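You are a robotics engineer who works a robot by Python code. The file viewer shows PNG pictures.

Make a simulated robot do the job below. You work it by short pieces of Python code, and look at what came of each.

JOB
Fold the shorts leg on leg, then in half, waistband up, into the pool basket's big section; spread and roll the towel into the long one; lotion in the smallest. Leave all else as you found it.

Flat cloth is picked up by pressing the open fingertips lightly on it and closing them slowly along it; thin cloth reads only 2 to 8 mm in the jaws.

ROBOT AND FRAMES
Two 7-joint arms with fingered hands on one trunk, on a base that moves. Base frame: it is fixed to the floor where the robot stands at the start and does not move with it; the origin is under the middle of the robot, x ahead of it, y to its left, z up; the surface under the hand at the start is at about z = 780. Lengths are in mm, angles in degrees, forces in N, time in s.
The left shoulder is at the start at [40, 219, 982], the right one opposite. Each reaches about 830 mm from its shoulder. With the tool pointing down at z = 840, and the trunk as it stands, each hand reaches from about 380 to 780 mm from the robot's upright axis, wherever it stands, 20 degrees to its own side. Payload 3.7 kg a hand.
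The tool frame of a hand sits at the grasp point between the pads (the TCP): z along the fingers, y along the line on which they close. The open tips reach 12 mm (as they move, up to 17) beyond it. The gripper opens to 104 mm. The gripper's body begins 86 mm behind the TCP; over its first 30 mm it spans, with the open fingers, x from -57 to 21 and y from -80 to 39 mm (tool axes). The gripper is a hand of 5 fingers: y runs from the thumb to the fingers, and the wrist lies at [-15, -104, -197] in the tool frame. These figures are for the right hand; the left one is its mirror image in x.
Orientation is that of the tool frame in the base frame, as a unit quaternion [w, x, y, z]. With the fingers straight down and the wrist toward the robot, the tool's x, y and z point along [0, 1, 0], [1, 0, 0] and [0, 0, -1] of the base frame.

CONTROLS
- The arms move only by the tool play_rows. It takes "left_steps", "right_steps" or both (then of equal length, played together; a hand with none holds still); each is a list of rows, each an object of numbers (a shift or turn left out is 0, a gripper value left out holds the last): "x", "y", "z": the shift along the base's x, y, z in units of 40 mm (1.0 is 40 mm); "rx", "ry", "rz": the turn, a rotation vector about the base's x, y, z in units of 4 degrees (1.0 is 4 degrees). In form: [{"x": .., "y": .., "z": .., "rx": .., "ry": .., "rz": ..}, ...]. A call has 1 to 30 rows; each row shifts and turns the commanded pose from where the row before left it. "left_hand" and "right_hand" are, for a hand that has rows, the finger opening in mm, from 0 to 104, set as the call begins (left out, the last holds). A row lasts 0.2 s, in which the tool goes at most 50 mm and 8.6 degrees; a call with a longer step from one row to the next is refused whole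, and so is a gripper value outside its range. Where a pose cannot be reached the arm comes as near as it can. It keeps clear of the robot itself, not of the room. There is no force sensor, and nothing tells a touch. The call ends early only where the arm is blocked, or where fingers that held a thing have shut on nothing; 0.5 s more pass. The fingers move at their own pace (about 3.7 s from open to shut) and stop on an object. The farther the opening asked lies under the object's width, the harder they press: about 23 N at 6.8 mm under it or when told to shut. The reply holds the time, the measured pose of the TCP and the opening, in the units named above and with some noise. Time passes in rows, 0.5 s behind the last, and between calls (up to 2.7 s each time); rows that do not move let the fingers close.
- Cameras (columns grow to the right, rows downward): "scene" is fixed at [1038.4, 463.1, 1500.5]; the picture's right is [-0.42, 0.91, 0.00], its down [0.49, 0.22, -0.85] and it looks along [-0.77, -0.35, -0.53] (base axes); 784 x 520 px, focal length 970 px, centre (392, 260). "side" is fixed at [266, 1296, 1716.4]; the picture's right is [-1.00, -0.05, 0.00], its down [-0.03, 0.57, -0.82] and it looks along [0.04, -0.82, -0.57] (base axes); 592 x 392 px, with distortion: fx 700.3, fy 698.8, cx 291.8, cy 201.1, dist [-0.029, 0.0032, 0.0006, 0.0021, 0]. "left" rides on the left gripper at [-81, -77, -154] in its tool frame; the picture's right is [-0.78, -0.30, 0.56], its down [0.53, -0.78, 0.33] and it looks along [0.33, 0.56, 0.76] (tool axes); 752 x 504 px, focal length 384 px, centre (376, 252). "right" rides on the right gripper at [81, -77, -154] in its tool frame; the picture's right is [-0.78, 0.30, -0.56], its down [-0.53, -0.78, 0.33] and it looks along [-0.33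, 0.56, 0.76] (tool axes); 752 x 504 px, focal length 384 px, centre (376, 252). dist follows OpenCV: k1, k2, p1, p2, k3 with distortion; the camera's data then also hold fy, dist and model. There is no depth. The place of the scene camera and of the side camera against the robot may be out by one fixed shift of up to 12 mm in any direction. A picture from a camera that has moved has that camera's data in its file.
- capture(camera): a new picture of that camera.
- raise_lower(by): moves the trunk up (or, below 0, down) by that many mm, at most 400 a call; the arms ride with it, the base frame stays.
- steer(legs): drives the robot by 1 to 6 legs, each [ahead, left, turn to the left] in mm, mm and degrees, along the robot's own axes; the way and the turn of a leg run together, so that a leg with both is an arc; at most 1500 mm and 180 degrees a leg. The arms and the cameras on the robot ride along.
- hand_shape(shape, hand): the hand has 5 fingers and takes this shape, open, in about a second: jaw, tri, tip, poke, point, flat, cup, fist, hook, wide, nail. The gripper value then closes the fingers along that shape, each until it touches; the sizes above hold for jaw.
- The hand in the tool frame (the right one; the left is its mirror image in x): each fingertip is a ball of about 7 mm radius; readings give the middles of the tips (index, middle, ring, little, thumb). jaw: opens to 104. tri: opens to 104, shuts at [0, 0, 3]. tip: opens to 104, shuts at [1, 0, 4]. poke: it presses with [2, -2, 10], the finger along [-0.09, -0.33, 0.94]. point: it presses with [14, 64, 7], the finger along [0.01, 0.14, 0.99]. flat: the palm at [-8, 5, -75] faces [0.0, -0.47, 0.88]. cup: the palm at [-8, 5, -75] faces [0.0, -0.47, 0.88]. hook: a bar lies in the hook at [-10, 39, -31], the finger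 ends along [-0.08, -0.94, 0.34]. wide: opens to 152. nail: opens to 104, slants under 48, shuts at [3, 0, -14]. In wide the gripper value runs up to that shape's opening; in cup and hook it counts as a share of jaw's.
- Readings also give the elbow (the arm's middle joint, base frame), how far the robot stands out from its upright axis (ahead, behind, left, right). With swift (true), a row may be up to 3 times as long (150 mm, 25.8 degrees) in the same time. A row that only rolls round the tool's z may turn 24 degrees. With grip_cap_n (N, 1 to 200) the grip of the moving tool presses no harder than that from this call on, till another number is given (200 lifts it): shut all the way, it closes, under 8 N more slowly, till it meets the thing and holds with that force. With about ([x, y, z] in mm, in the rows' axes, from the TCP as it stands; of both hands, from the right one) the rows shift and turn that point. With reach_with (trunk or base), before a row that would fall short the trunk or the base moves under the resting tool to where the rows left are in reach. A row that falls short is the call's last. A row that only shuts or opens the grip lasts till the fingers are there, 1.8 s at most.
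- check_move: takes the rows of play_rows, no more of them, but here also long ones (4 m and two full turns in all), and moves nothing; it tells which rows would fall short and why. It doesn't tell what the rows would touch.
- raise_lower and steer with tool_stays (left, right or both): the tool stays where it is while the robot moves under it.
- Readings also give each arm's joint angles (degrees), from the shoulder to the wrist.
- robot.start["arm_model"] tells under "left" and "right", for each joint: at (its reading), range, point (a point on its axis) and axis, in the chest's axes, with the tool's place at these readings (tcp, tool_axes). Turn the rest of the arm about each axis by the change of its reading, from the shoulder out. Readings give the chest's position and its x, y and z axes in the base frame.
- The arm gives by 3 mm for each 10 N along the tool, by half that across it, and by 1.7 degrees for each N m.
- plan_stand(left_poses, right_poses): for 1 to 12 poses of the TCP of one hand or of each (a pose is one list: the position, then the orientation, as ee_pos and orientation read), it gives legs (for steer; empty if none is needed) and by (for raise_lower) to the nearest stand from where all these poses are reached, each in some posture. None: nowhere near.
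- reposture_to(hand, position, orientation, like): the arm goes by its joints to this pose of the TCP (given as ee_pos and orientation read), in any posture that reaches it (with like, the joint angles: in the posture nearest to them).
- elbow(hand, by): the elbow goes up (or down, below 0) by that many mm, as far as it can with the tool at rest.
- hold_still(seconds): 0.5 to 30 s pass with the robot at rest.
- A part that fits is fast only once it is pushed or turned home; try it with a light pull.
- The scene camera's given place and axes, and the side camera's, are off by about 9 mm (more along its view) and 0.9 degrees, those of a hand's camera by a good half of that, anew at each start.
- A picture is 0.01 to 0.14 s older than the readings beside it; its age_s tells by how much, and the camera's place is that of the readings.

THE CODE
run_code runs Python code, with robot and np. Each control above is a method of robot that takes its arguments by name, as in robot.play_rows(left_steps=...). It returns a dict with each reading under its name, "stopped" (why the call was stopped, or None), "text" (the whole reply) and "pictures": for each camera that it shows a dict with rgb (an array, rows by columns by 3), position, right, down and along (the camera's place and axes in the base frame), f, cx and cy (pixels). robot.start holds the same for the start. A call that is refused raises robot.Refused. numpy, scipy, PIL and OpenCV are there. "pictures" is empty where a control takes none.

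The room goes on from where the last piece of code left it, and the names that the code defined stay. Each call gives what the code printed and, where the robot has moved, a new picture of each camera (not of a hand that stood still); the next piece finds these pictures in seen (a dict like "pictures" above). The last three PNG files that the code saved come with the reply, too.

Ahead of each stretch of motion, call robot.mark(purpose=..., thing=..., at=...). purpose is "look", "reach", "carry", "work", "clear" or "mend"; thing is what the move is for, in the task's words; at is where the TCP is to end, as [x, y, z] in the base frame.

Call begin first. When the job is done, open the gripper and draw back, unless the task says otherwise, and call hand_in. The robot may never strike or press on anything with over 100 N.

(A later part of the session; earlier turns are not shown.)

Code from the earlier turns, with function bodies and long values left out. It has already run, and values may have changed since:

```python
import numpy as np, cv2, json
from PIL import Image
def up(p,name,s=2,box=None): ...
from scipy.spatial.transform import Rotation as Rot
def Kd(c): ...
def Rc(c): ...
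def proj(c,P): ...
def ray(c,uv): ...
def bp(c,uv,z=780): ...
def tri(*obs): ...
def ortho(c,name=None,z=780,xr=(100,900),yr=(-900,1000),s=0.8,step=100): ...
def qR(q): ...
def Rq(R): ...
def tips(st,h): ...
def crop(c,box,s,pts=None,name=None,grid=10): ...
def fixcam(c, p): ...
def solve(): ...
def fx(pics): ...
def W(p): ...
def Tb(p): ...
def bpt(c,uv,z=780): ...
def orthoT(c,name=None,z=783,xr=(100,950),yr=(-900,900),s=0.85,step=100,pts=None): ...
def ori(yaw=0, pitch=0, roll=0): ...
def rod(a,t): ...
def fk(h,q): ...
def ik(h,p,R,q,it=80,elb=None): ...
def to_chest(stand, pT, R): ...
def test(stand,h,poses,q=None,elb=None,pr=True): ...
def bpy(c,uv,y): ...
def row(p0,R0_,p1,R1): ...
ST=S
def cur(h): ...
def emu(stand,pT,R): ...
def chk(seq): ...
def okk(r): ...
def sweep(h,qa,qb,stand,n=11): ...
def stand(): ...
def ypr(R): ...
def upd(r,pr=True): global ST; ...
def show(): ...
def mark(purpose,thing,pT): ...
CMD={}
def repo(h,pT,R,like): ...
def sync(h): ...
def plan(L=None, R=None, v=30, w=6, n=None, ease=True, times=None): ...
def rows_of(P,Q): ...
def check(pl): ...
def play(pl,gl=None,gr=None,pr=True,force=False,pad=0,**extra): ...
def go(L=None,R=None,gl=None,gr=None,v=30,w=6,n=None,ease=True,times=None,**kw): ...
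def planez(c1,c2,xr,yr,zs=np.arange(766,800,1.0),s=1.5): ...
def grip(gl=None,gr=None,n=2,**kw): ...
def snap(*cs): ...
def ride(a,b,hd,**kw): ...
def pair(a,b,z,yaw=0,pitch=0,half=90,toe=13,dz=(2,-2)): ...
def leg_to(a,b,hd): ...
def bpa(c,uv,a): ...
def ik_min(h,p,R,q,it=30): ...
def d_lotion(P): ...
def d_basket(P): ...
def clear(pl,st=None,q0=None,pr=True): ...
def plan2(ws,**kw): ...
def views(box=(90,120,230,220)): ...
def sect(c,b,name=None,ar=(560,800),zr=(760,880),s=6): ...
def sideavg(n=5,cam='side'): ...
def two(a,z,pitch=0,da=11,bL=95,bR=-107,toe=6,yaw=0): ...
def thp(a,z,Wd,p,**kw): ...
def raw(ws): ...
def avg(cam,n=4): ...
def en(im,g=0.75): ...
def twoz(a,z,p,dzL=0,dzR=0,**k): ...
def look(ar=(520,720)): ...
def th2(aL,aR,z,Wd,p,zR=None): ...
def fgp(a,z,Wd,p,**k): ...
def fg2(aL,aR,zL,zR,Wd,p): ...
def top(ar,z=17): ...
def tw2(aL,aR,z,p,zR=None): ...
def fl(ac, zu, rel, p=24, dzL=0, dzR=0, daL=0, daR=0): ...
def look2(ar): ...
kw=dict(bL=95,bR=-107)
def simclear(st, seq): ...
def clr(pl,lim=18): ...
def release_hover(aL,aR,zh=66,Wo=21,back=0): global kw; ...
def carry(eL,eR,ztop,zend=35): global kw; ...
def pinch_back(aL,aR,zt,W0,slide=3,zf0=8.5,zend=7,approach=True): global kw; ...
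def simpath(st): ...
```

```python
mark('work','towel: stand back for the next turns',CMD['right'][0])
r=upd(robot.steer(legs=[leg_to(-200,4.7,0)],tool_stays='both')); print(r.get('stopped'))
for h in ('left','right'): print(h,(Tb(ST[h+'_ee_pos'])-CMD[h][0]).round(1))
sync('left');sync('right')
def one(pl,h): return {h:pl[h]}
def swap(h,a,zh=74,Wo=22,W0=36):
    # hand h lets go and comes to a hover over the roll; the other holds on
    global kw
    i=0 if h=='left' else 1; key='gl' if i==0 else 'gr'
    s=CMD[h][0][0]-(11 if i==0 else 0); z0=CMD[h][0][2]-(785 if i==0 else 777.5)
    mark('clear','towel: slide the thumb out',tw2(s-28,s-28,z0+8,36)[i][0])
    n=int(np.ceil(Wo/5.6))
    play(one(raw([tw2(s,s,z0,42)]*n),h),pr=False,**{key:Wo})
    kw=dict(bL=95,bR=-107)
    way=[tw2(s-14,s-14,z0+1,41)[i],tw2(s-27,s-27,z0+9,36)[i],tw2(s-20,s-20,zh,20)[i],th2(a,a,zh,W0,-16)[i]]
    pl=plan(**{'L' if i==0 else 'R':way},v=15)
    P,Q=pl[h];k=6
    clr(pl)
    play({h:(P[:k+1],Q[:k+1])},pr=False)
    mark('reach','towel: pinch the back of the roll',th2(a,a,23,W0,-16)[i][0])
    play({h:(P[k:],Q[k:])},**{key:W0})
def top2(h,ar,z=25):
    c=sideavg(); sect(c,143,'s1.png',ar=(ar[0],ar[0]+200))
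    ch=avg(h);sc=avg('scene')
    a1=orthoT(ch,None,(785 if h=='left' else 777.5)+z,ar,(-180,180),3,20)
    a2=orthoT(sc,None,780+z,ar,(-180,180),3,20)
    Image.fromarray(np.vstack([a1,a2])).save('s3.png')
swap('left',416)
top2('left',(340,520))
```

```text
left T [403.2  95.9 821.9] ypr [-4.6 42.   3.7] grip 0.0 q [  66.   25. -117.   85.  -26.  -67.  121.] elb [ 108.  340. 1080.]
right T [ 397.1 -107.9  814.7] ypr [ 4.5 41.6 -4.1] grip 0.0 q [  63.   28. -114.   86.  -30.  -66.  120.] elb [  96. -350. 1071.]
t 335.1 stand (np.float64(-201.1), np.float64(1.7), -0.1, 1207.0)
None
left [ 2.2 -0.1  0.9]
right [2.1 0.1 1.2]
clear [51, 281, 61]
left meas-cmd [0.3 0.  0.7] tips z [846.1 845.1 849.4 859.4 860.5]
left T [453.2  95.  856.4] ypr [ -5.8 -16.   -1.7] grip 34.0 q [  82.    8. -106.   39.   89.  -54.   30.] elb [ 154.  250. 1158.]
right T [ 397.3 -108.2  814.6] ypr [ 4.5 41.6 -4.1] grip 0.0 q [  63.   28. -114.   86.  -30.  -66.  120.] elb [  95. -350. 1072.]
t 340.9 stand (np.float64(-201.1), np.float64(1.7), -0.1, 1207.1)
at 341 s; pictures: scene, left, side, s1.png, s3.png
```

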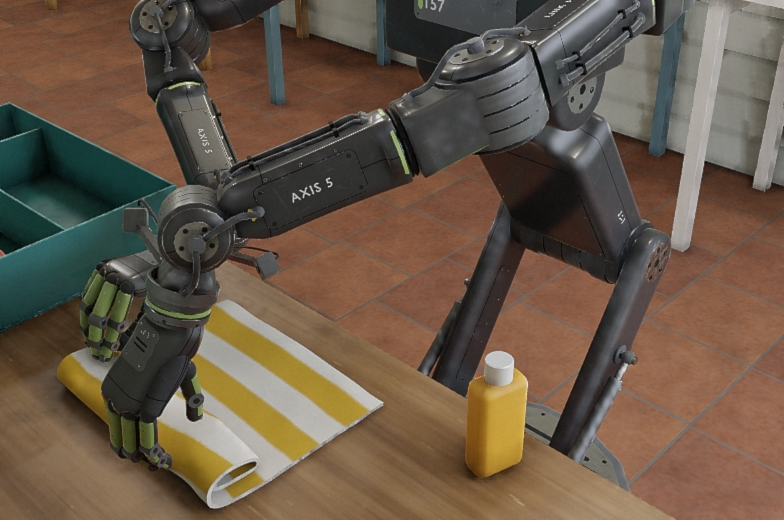

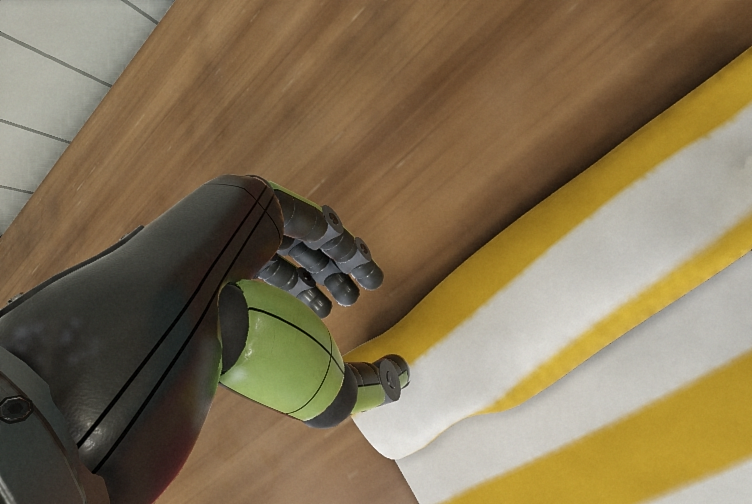

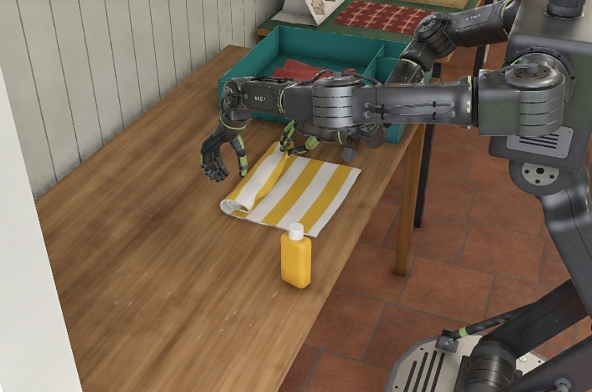

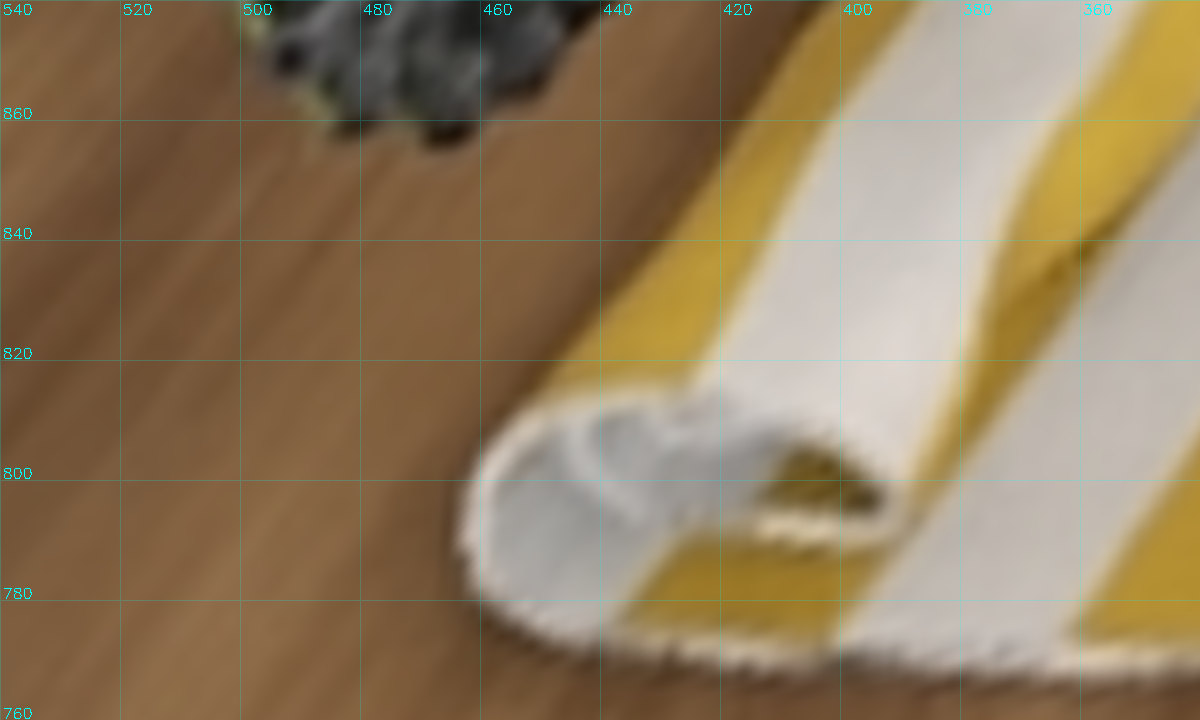

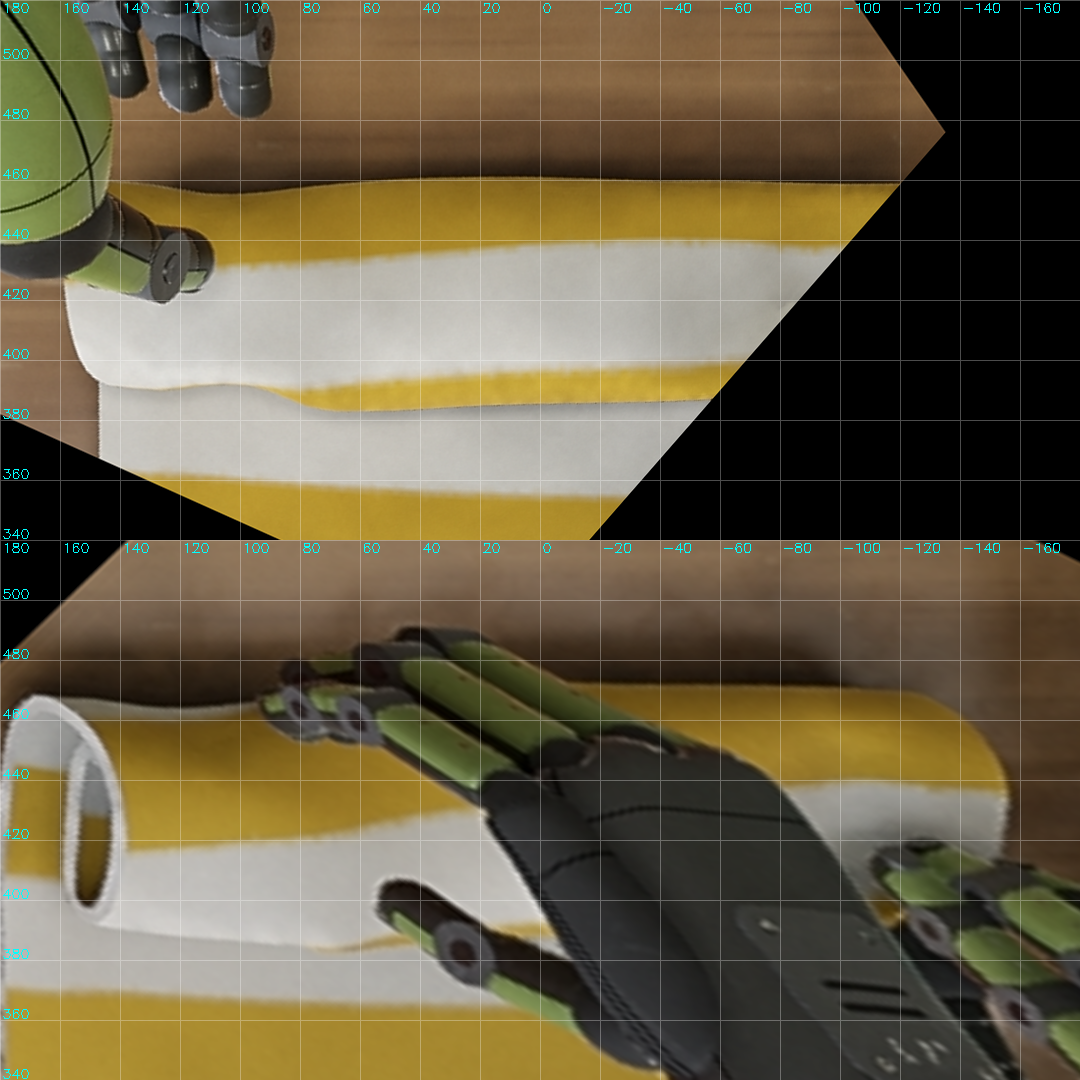

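```python
def pin(h,a,zt=24,W0=36,zf0=8.5):
    i=0 if h=='left' else 1
    p0=-np.degrees(np.arcsin((zt-zf0)/(W0+15.5)))
    mark('reach','towel: pinch the back of the roll',th2(a,a,zt,W0,p0)[i][0])
    play(plan(**{'L' if i==0 else 'R':[th2(a,a,zt+26,W0,p0)[i],th2(a,a,zt,W0,p0)[i]]},v=13),pr=False)
pin('left',413)
swap('right',423)
top2('right',(340,520))
```

```text
clear [283, 61, 54]
right meas-cmd [ 0.9  0.5 -0. ] tips z [837.7 837.4 840.6 850.8 852.3]
left T [450.3  96.2 805.7] ypr [ -5.7 -17.7  -1.8] grip 35.1 q [  75.    2. -103.   25.   90.  -52.   21.] elb [ 148.  216. 1121.]
right T [ 449.8 -106.5  848.2] ypr [  5.6 -16.    1.6] grip 33.3 q [  82.   12. -106.   43.   88.  -53.   30.] elb [ 153. -260. 1156.]
t 347.9 stand (np.float64(-201.1), np.float64(1.7), -0.1, 1206.2)
at 348 s; pictures: scene, right, left, side, s1.png, s3.png
```

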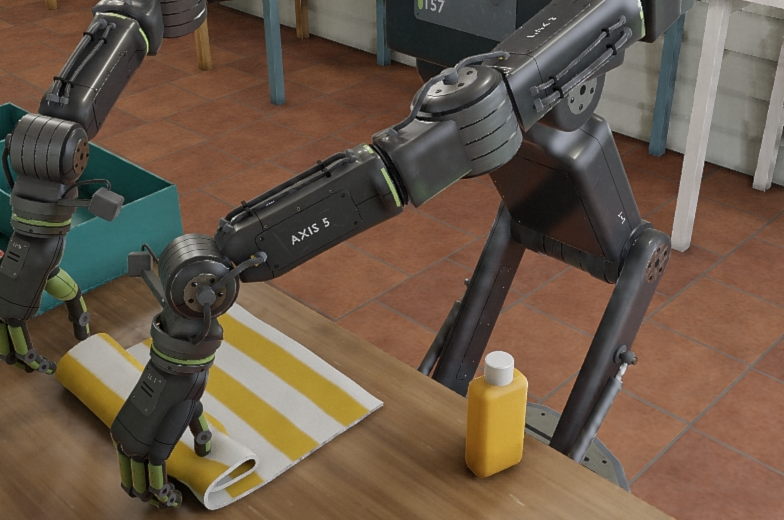

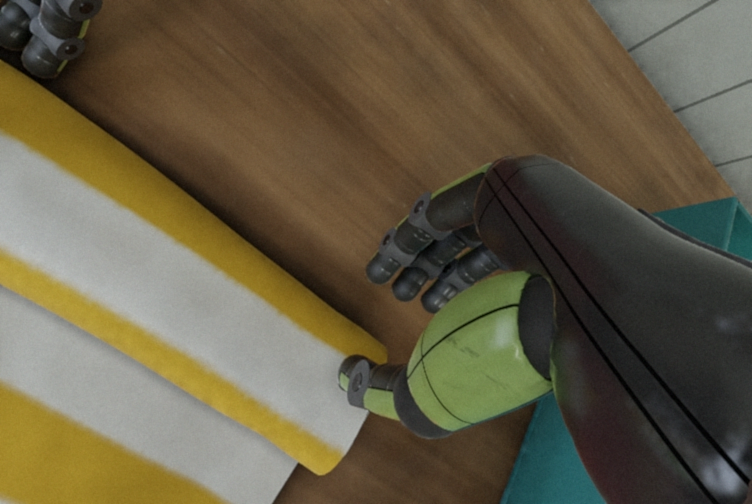

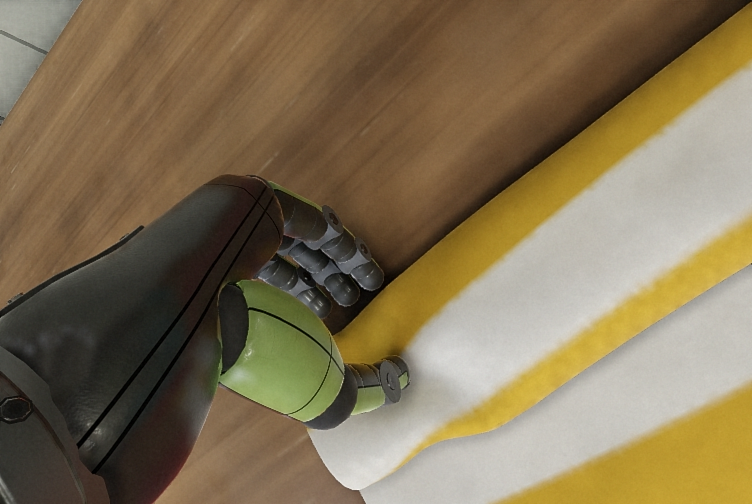

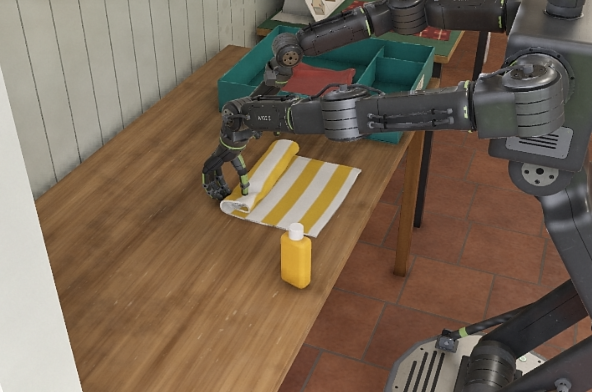

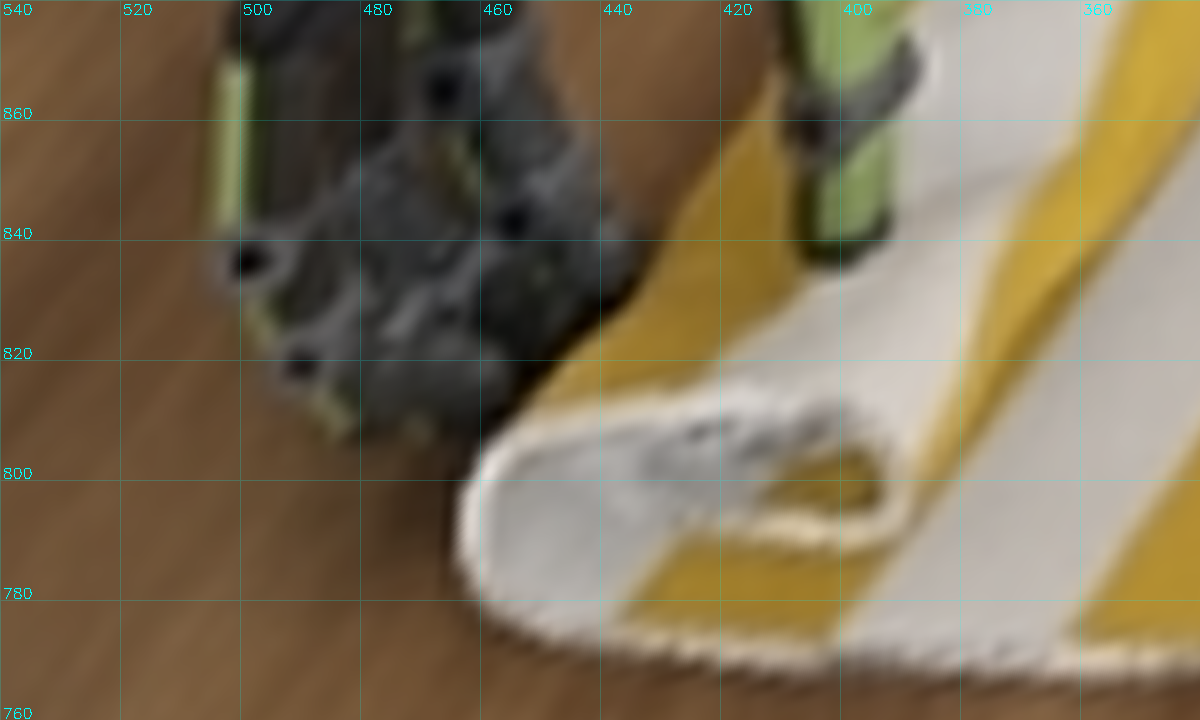

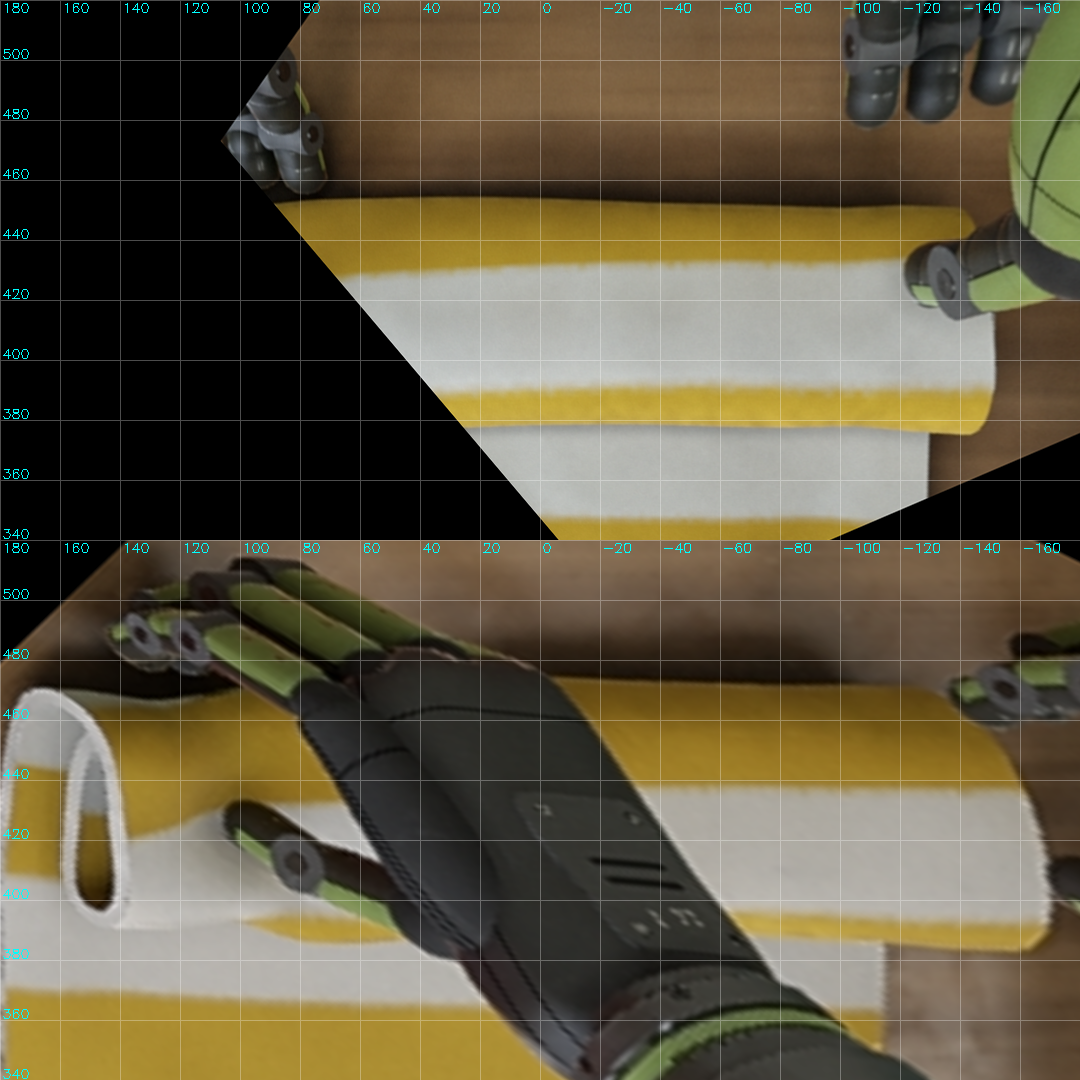

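```python
pin('right',418)
pinch_back(413,418,24,36,slide=2,zend=5,approach=False)
gaps={h:round(float(np.array(ST[h+'_fingertips'])[:2,1].mean()-ST[h+'_fingertips'][4][1]),1) for h in ('left','right')}
print(gaps)
def carry(eL,eR,ztop,zend=35,db=0):
    global kw
    sL,sR=CMD['left'][0][0]-11,CMD['right'][0][0]; z0=CMD['right'][0][2]-777.5
    b0=(CMD['left'][0][1]+CMD['right'][0][1])/2
    ws=[]
    for u,z,p in [(0.12,z0+0.65*(ztop-z0),19),(0.33,ztop,27),(0.6,ztop-1,35),(0.83,zend+0.6*(ztop-zend),40),(1,zend,42)]:
        kw=dict(bL=b0+102+db*u,bR=b0-102+db*u)
        ws.append(tw2(sL+u*(eL-sL),sR+u*(eR-sR),z,p))
    mark('work','towel: roll it a turn further',ws[-1][1][0])
    pl=plan2(ws,v=10);clr(pl);play(pl)
if min(gaps.values())>16.5: carry(330,332,57,37,db=4)
c,cl,cr=look((260,460))
```

```text
left meas-cmd [-1.8  0.9  1.1] tips z [816.2 817.3 821.2 832.5 815.5]
right meas-cmd [0.6 0.2 0.7] tips z [808.7 808.3 812.2 825.6 808.4]
left T [431.2  95.9 820.3] ypr [-6.   9.1  1. ] grip 0.0 q [  83.   20. -121.   75.   32.  -41.   92.] elb [ 143.  313. 1162.]
right T [ 427.6 -106.8  812.4] ypr [ 5.9  9.3 -1. ] grip 0.0 q [  81.   23. -118.   76.   29.  -41.   90.] elb [ 135. -325. 1150.]
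t 351.9 stand (np.float64(-201.1), np.float64(1.7), -0.1, 1207.4)
{'left': 14.9, 'right': 15.2}
at 353 s; pictures: scene, right, left, side, s1.png, s2.png
```

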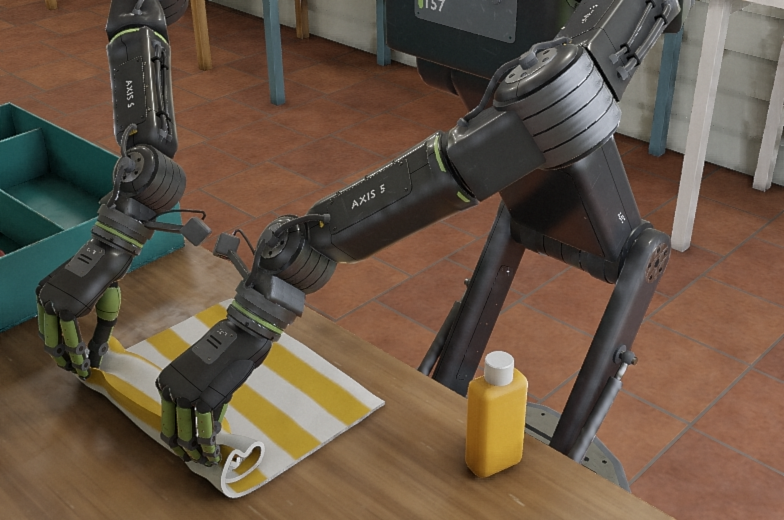

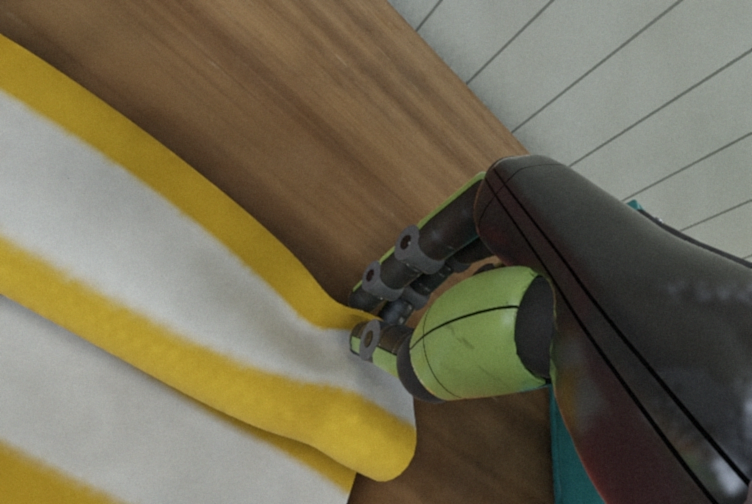

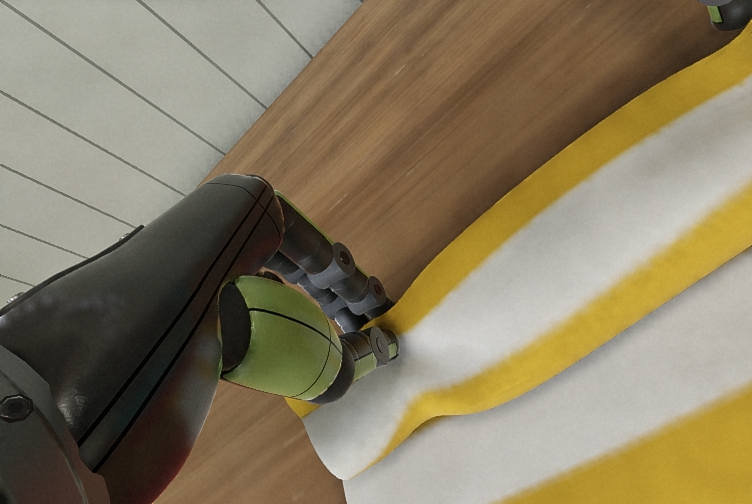

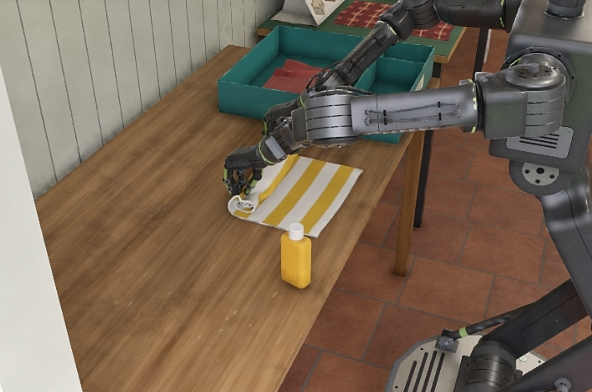

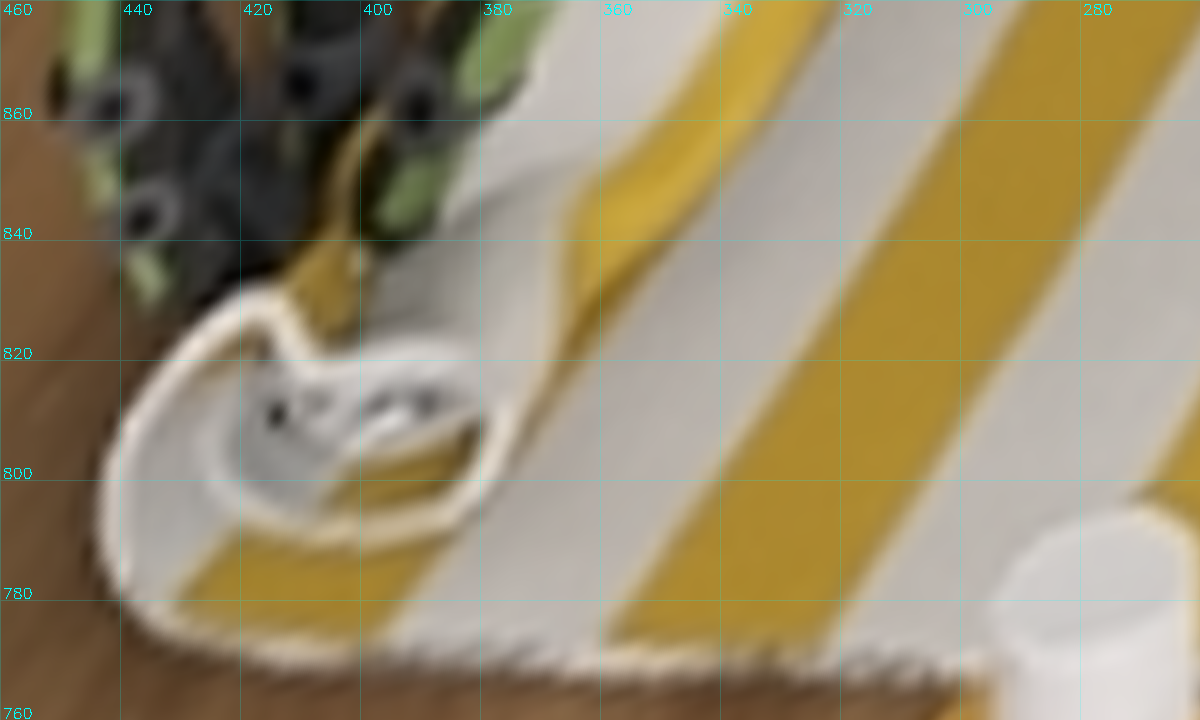

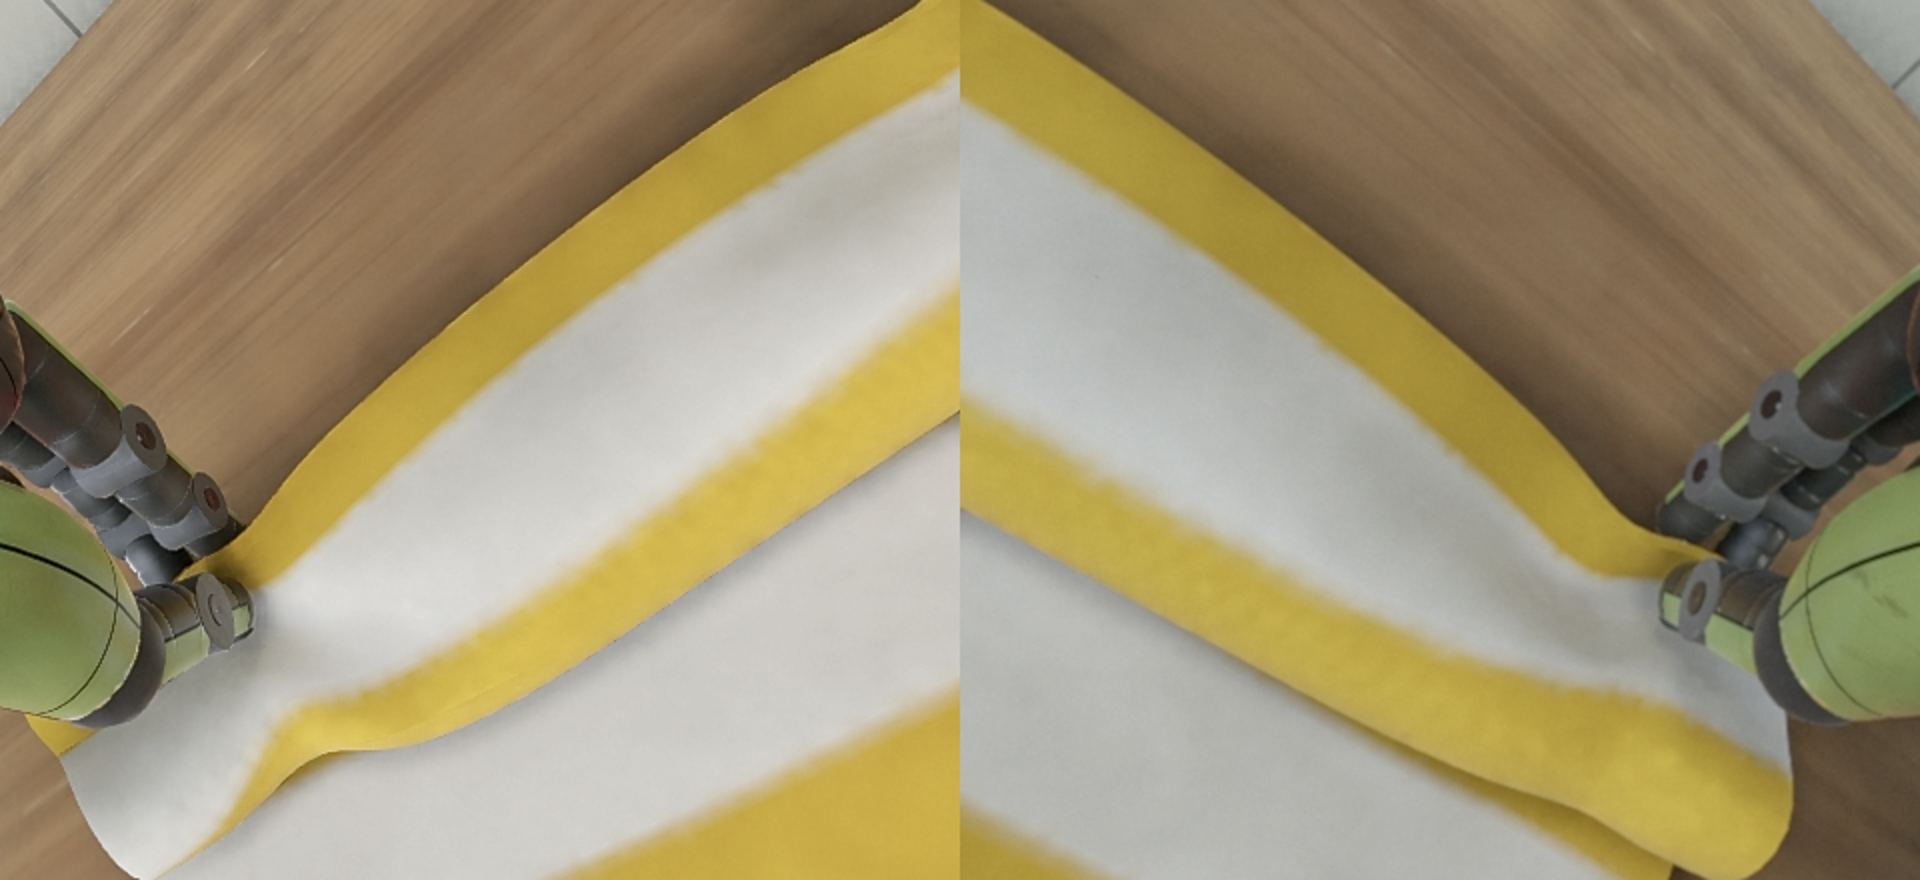

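```python
carry(324,325,61,38,db=4)
c,cl,cr=look((240,440))
```

```text
clear [67, 285, 62, 282, 73, 55]
left meas-cmd [-0.6  0.5  0.9] tips z [824.  823.2 826.2 836.7 815. ]
right meas-cmd [0.7 0.5 0.5] tips z [817.  816.3 817.4 829.6 808.7]
left T [334.4 100.5 823.9] ypr [-4.3 41.6  4.1] grip 0.0 q [  66.   28. -122.   99.  -28.  -79.  120.] elb [ 101.  358. 1083.]
right T [ 325.7 -103.5  816. ] ypr [ 4.5 41.9 -4.1] grip 0.0 q [  62.   31. -118.  100.  -32.  -78.  118.] elb [  85. -365. 1068.]
t 356.1 stand (np.float64(-201.0), np.float64(1.7), -0.1, 1207.8)
at 356 s; pictures: scene, right, left, side, s1.png, s2.png
```

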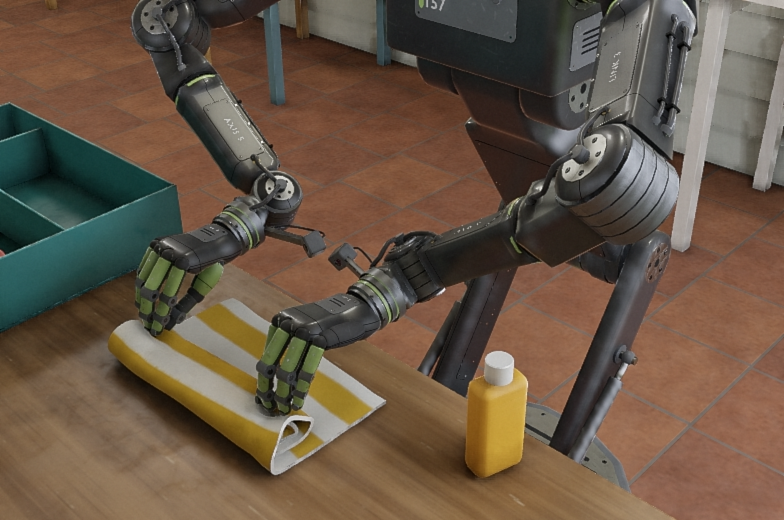

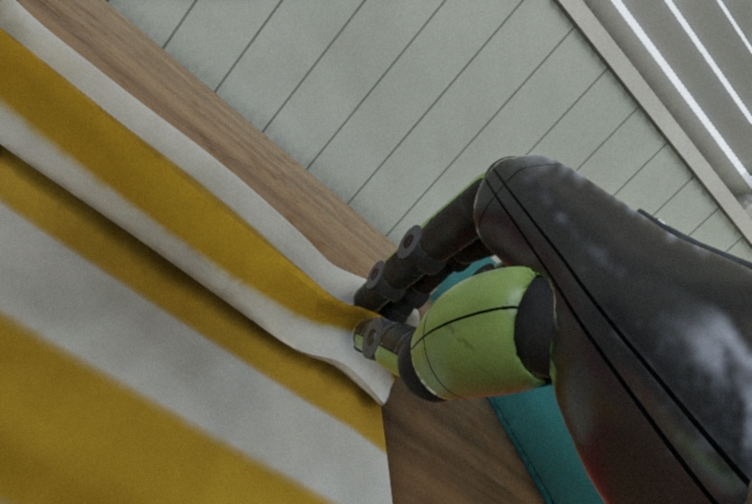

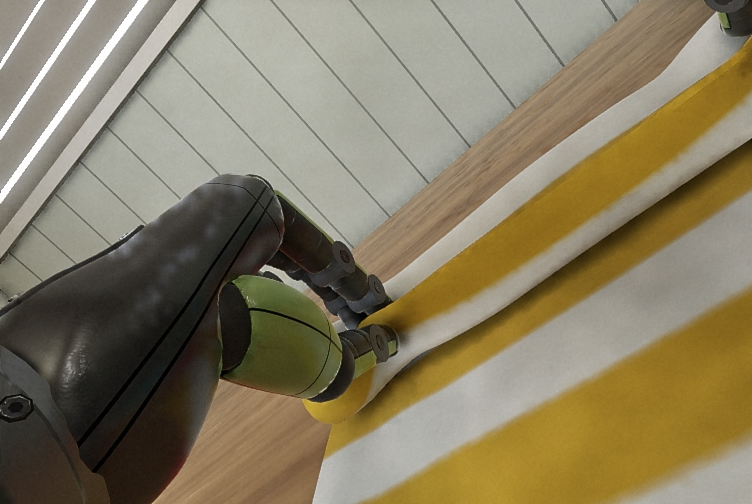

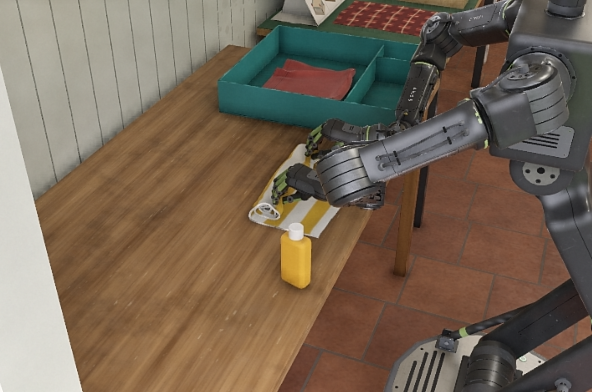

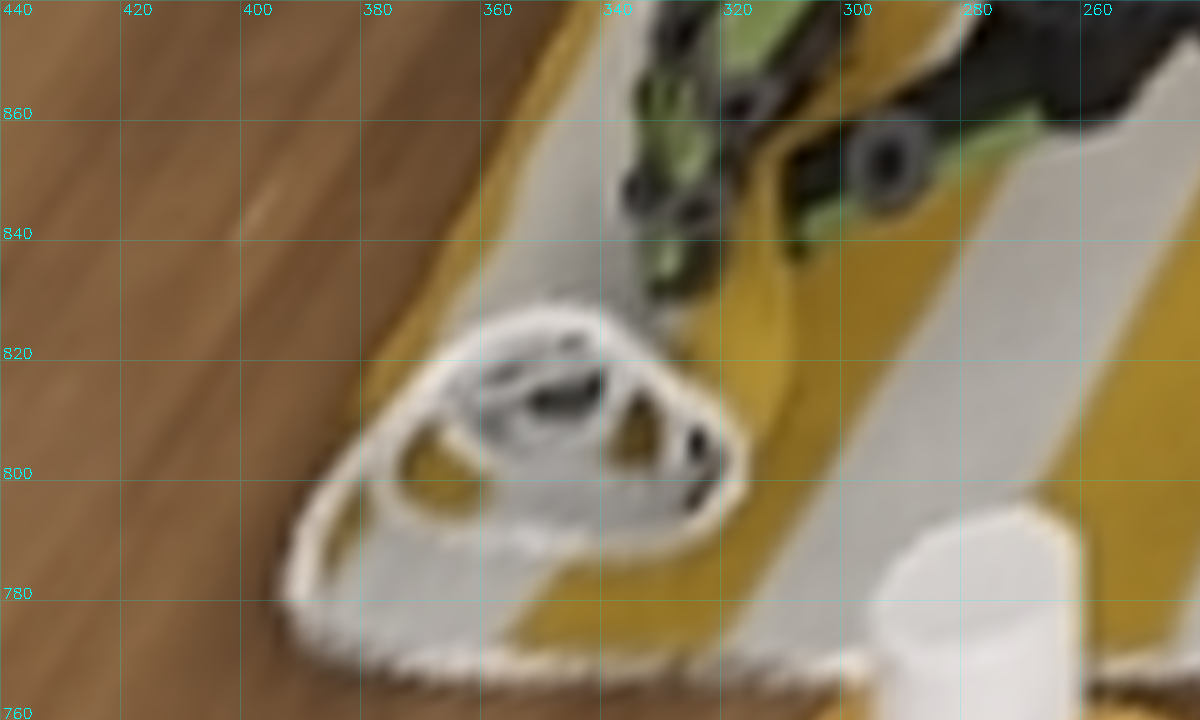

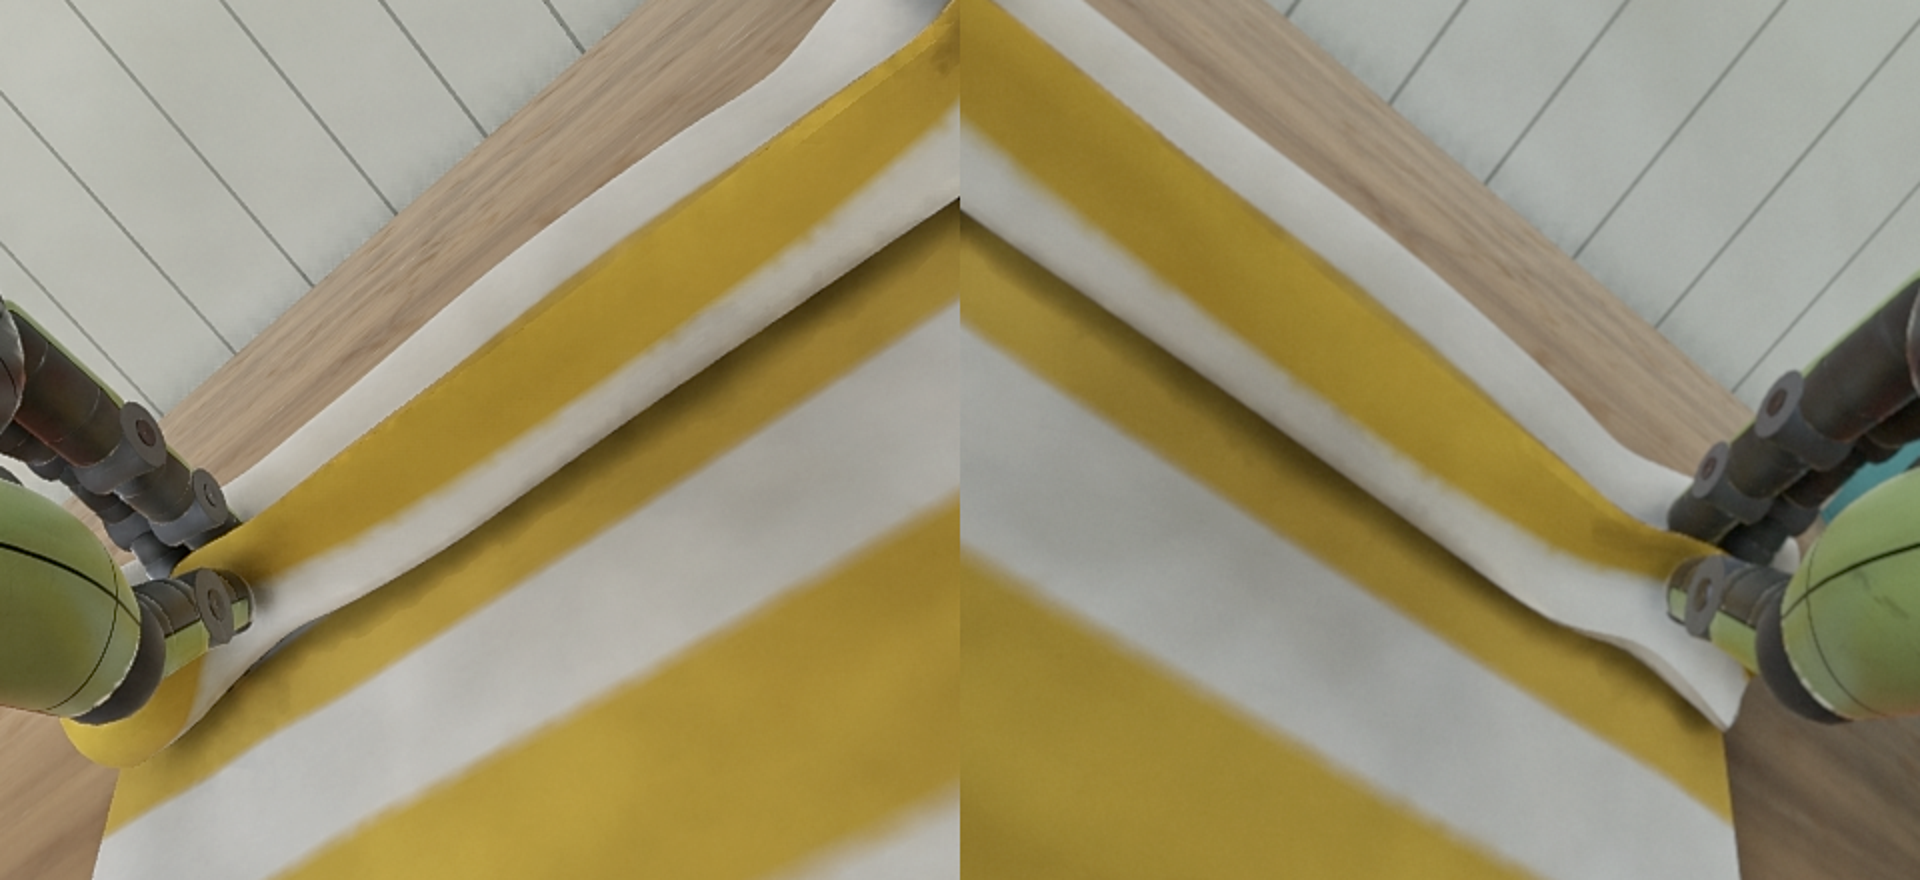

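```python
B0=-2
def KW(): return dict(bL=B0+101,bR=B0-101)
def swap(h,a,zh=88,Wo=20,W0=38):
    global kw
    i=0 if h=='left' else 1; key='gl' if i==0 else 'gr'
    s=CMD[h][0][0]-(11 if i==0 else 0); z0=CMD[h][0][2]-(785 if i==0 else 777.5)
    kw=KW()
    mark('clear','towel: slide the thumb out',tw2(s-28,s-28,z0+8,36)[i][0])
    n=int(np.ceil(Wo/5.6))
    play(one(raw([tw2(s,s,z0,42)]*n),h),pr=False,**{key:Wo})
    way=[tw2(s-14,s-14,z0+1,41)[i],tw2(s-26,s-26,z0+11,36)[i],tw2(s-17,s-17,zh-4,20)[i],th2(a,a,zh,W0,-17)[i]]
    pl=plan(**{'L' if i==0 else 'R':way},v=16)
    P,Q=pl[h];k=5
    clr(pl)
    play({h:(P[:k+1],Q[:k+1])},pr=False)
    mark('reach','towel: pinch the back of the roll',th2(a,a,25,W0,-17)[i][0])
    play({h:(P[k:],Q[k:])},**{key:W0})
def pinch_close(aL,aR,zt,W0,slide=3,zf0=8.5,zend=5):
    global kw
    kw=KW()
    p0=-np.degrees(np.arcsin((zt-zf0)/(W0+15.5)))
    n=int(np.ceil(W0/5.6));ws=[];pp=p0
    for k in range(1,n+2):
        w_=max(W0-5.6*k,0);u=min(1,k*5.6/W0);uu=max(0,(u-0.2)/0.8)
        z=zt+max(0,u-0.7)/0.3*3+(2 if k>n else 0)
        zf=zf0+(zt+zend-zf0)*uu**1.25+(2.5 if k>n else 0)
        p=np.degrees(np.arcsin(np.clip((zf-z)/(w_+15.5),-1,1)));p=np.clip(p,pp-8,pp+8);pp=p
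        d=slide*min(1,u/0.7);ws.append(th2(aL+d,aR+d,z,w_,p))
    mark('work','towel: roll it a turn further',ws[-1][1][0])
    play(raw(ws),0,0,pad=1)
swap('left',350)
top2('left',(260,440),28)
```

```text
clear [67, 284, 62]
left meas-cmd [ 0.4 -0.   0.1] tips z [858.6 857.9 861.3 870.8 874. ]
left T [388.1  99.  869.1] ypr [ -6.2 -16.8  -1.3] grip 35.5 q [  88.   20. -111.   69.   81.  -54.   50.] elb [ 146.  314. 1192.]
right T [ 325.3 -103.4  815.8] ypr [ 4.5 41.7 -4.2] grip 0.0 q [  62.   32. -118.  100.  -32.  -78.  118.] elb [  85. -365. 1068.]
t 362.1 stand (np.float64(-201.1), np.float64(1.7), -0.1, 1206.6)
at 362 s; pictures: scene, left, side, s1.png, s3.png
```

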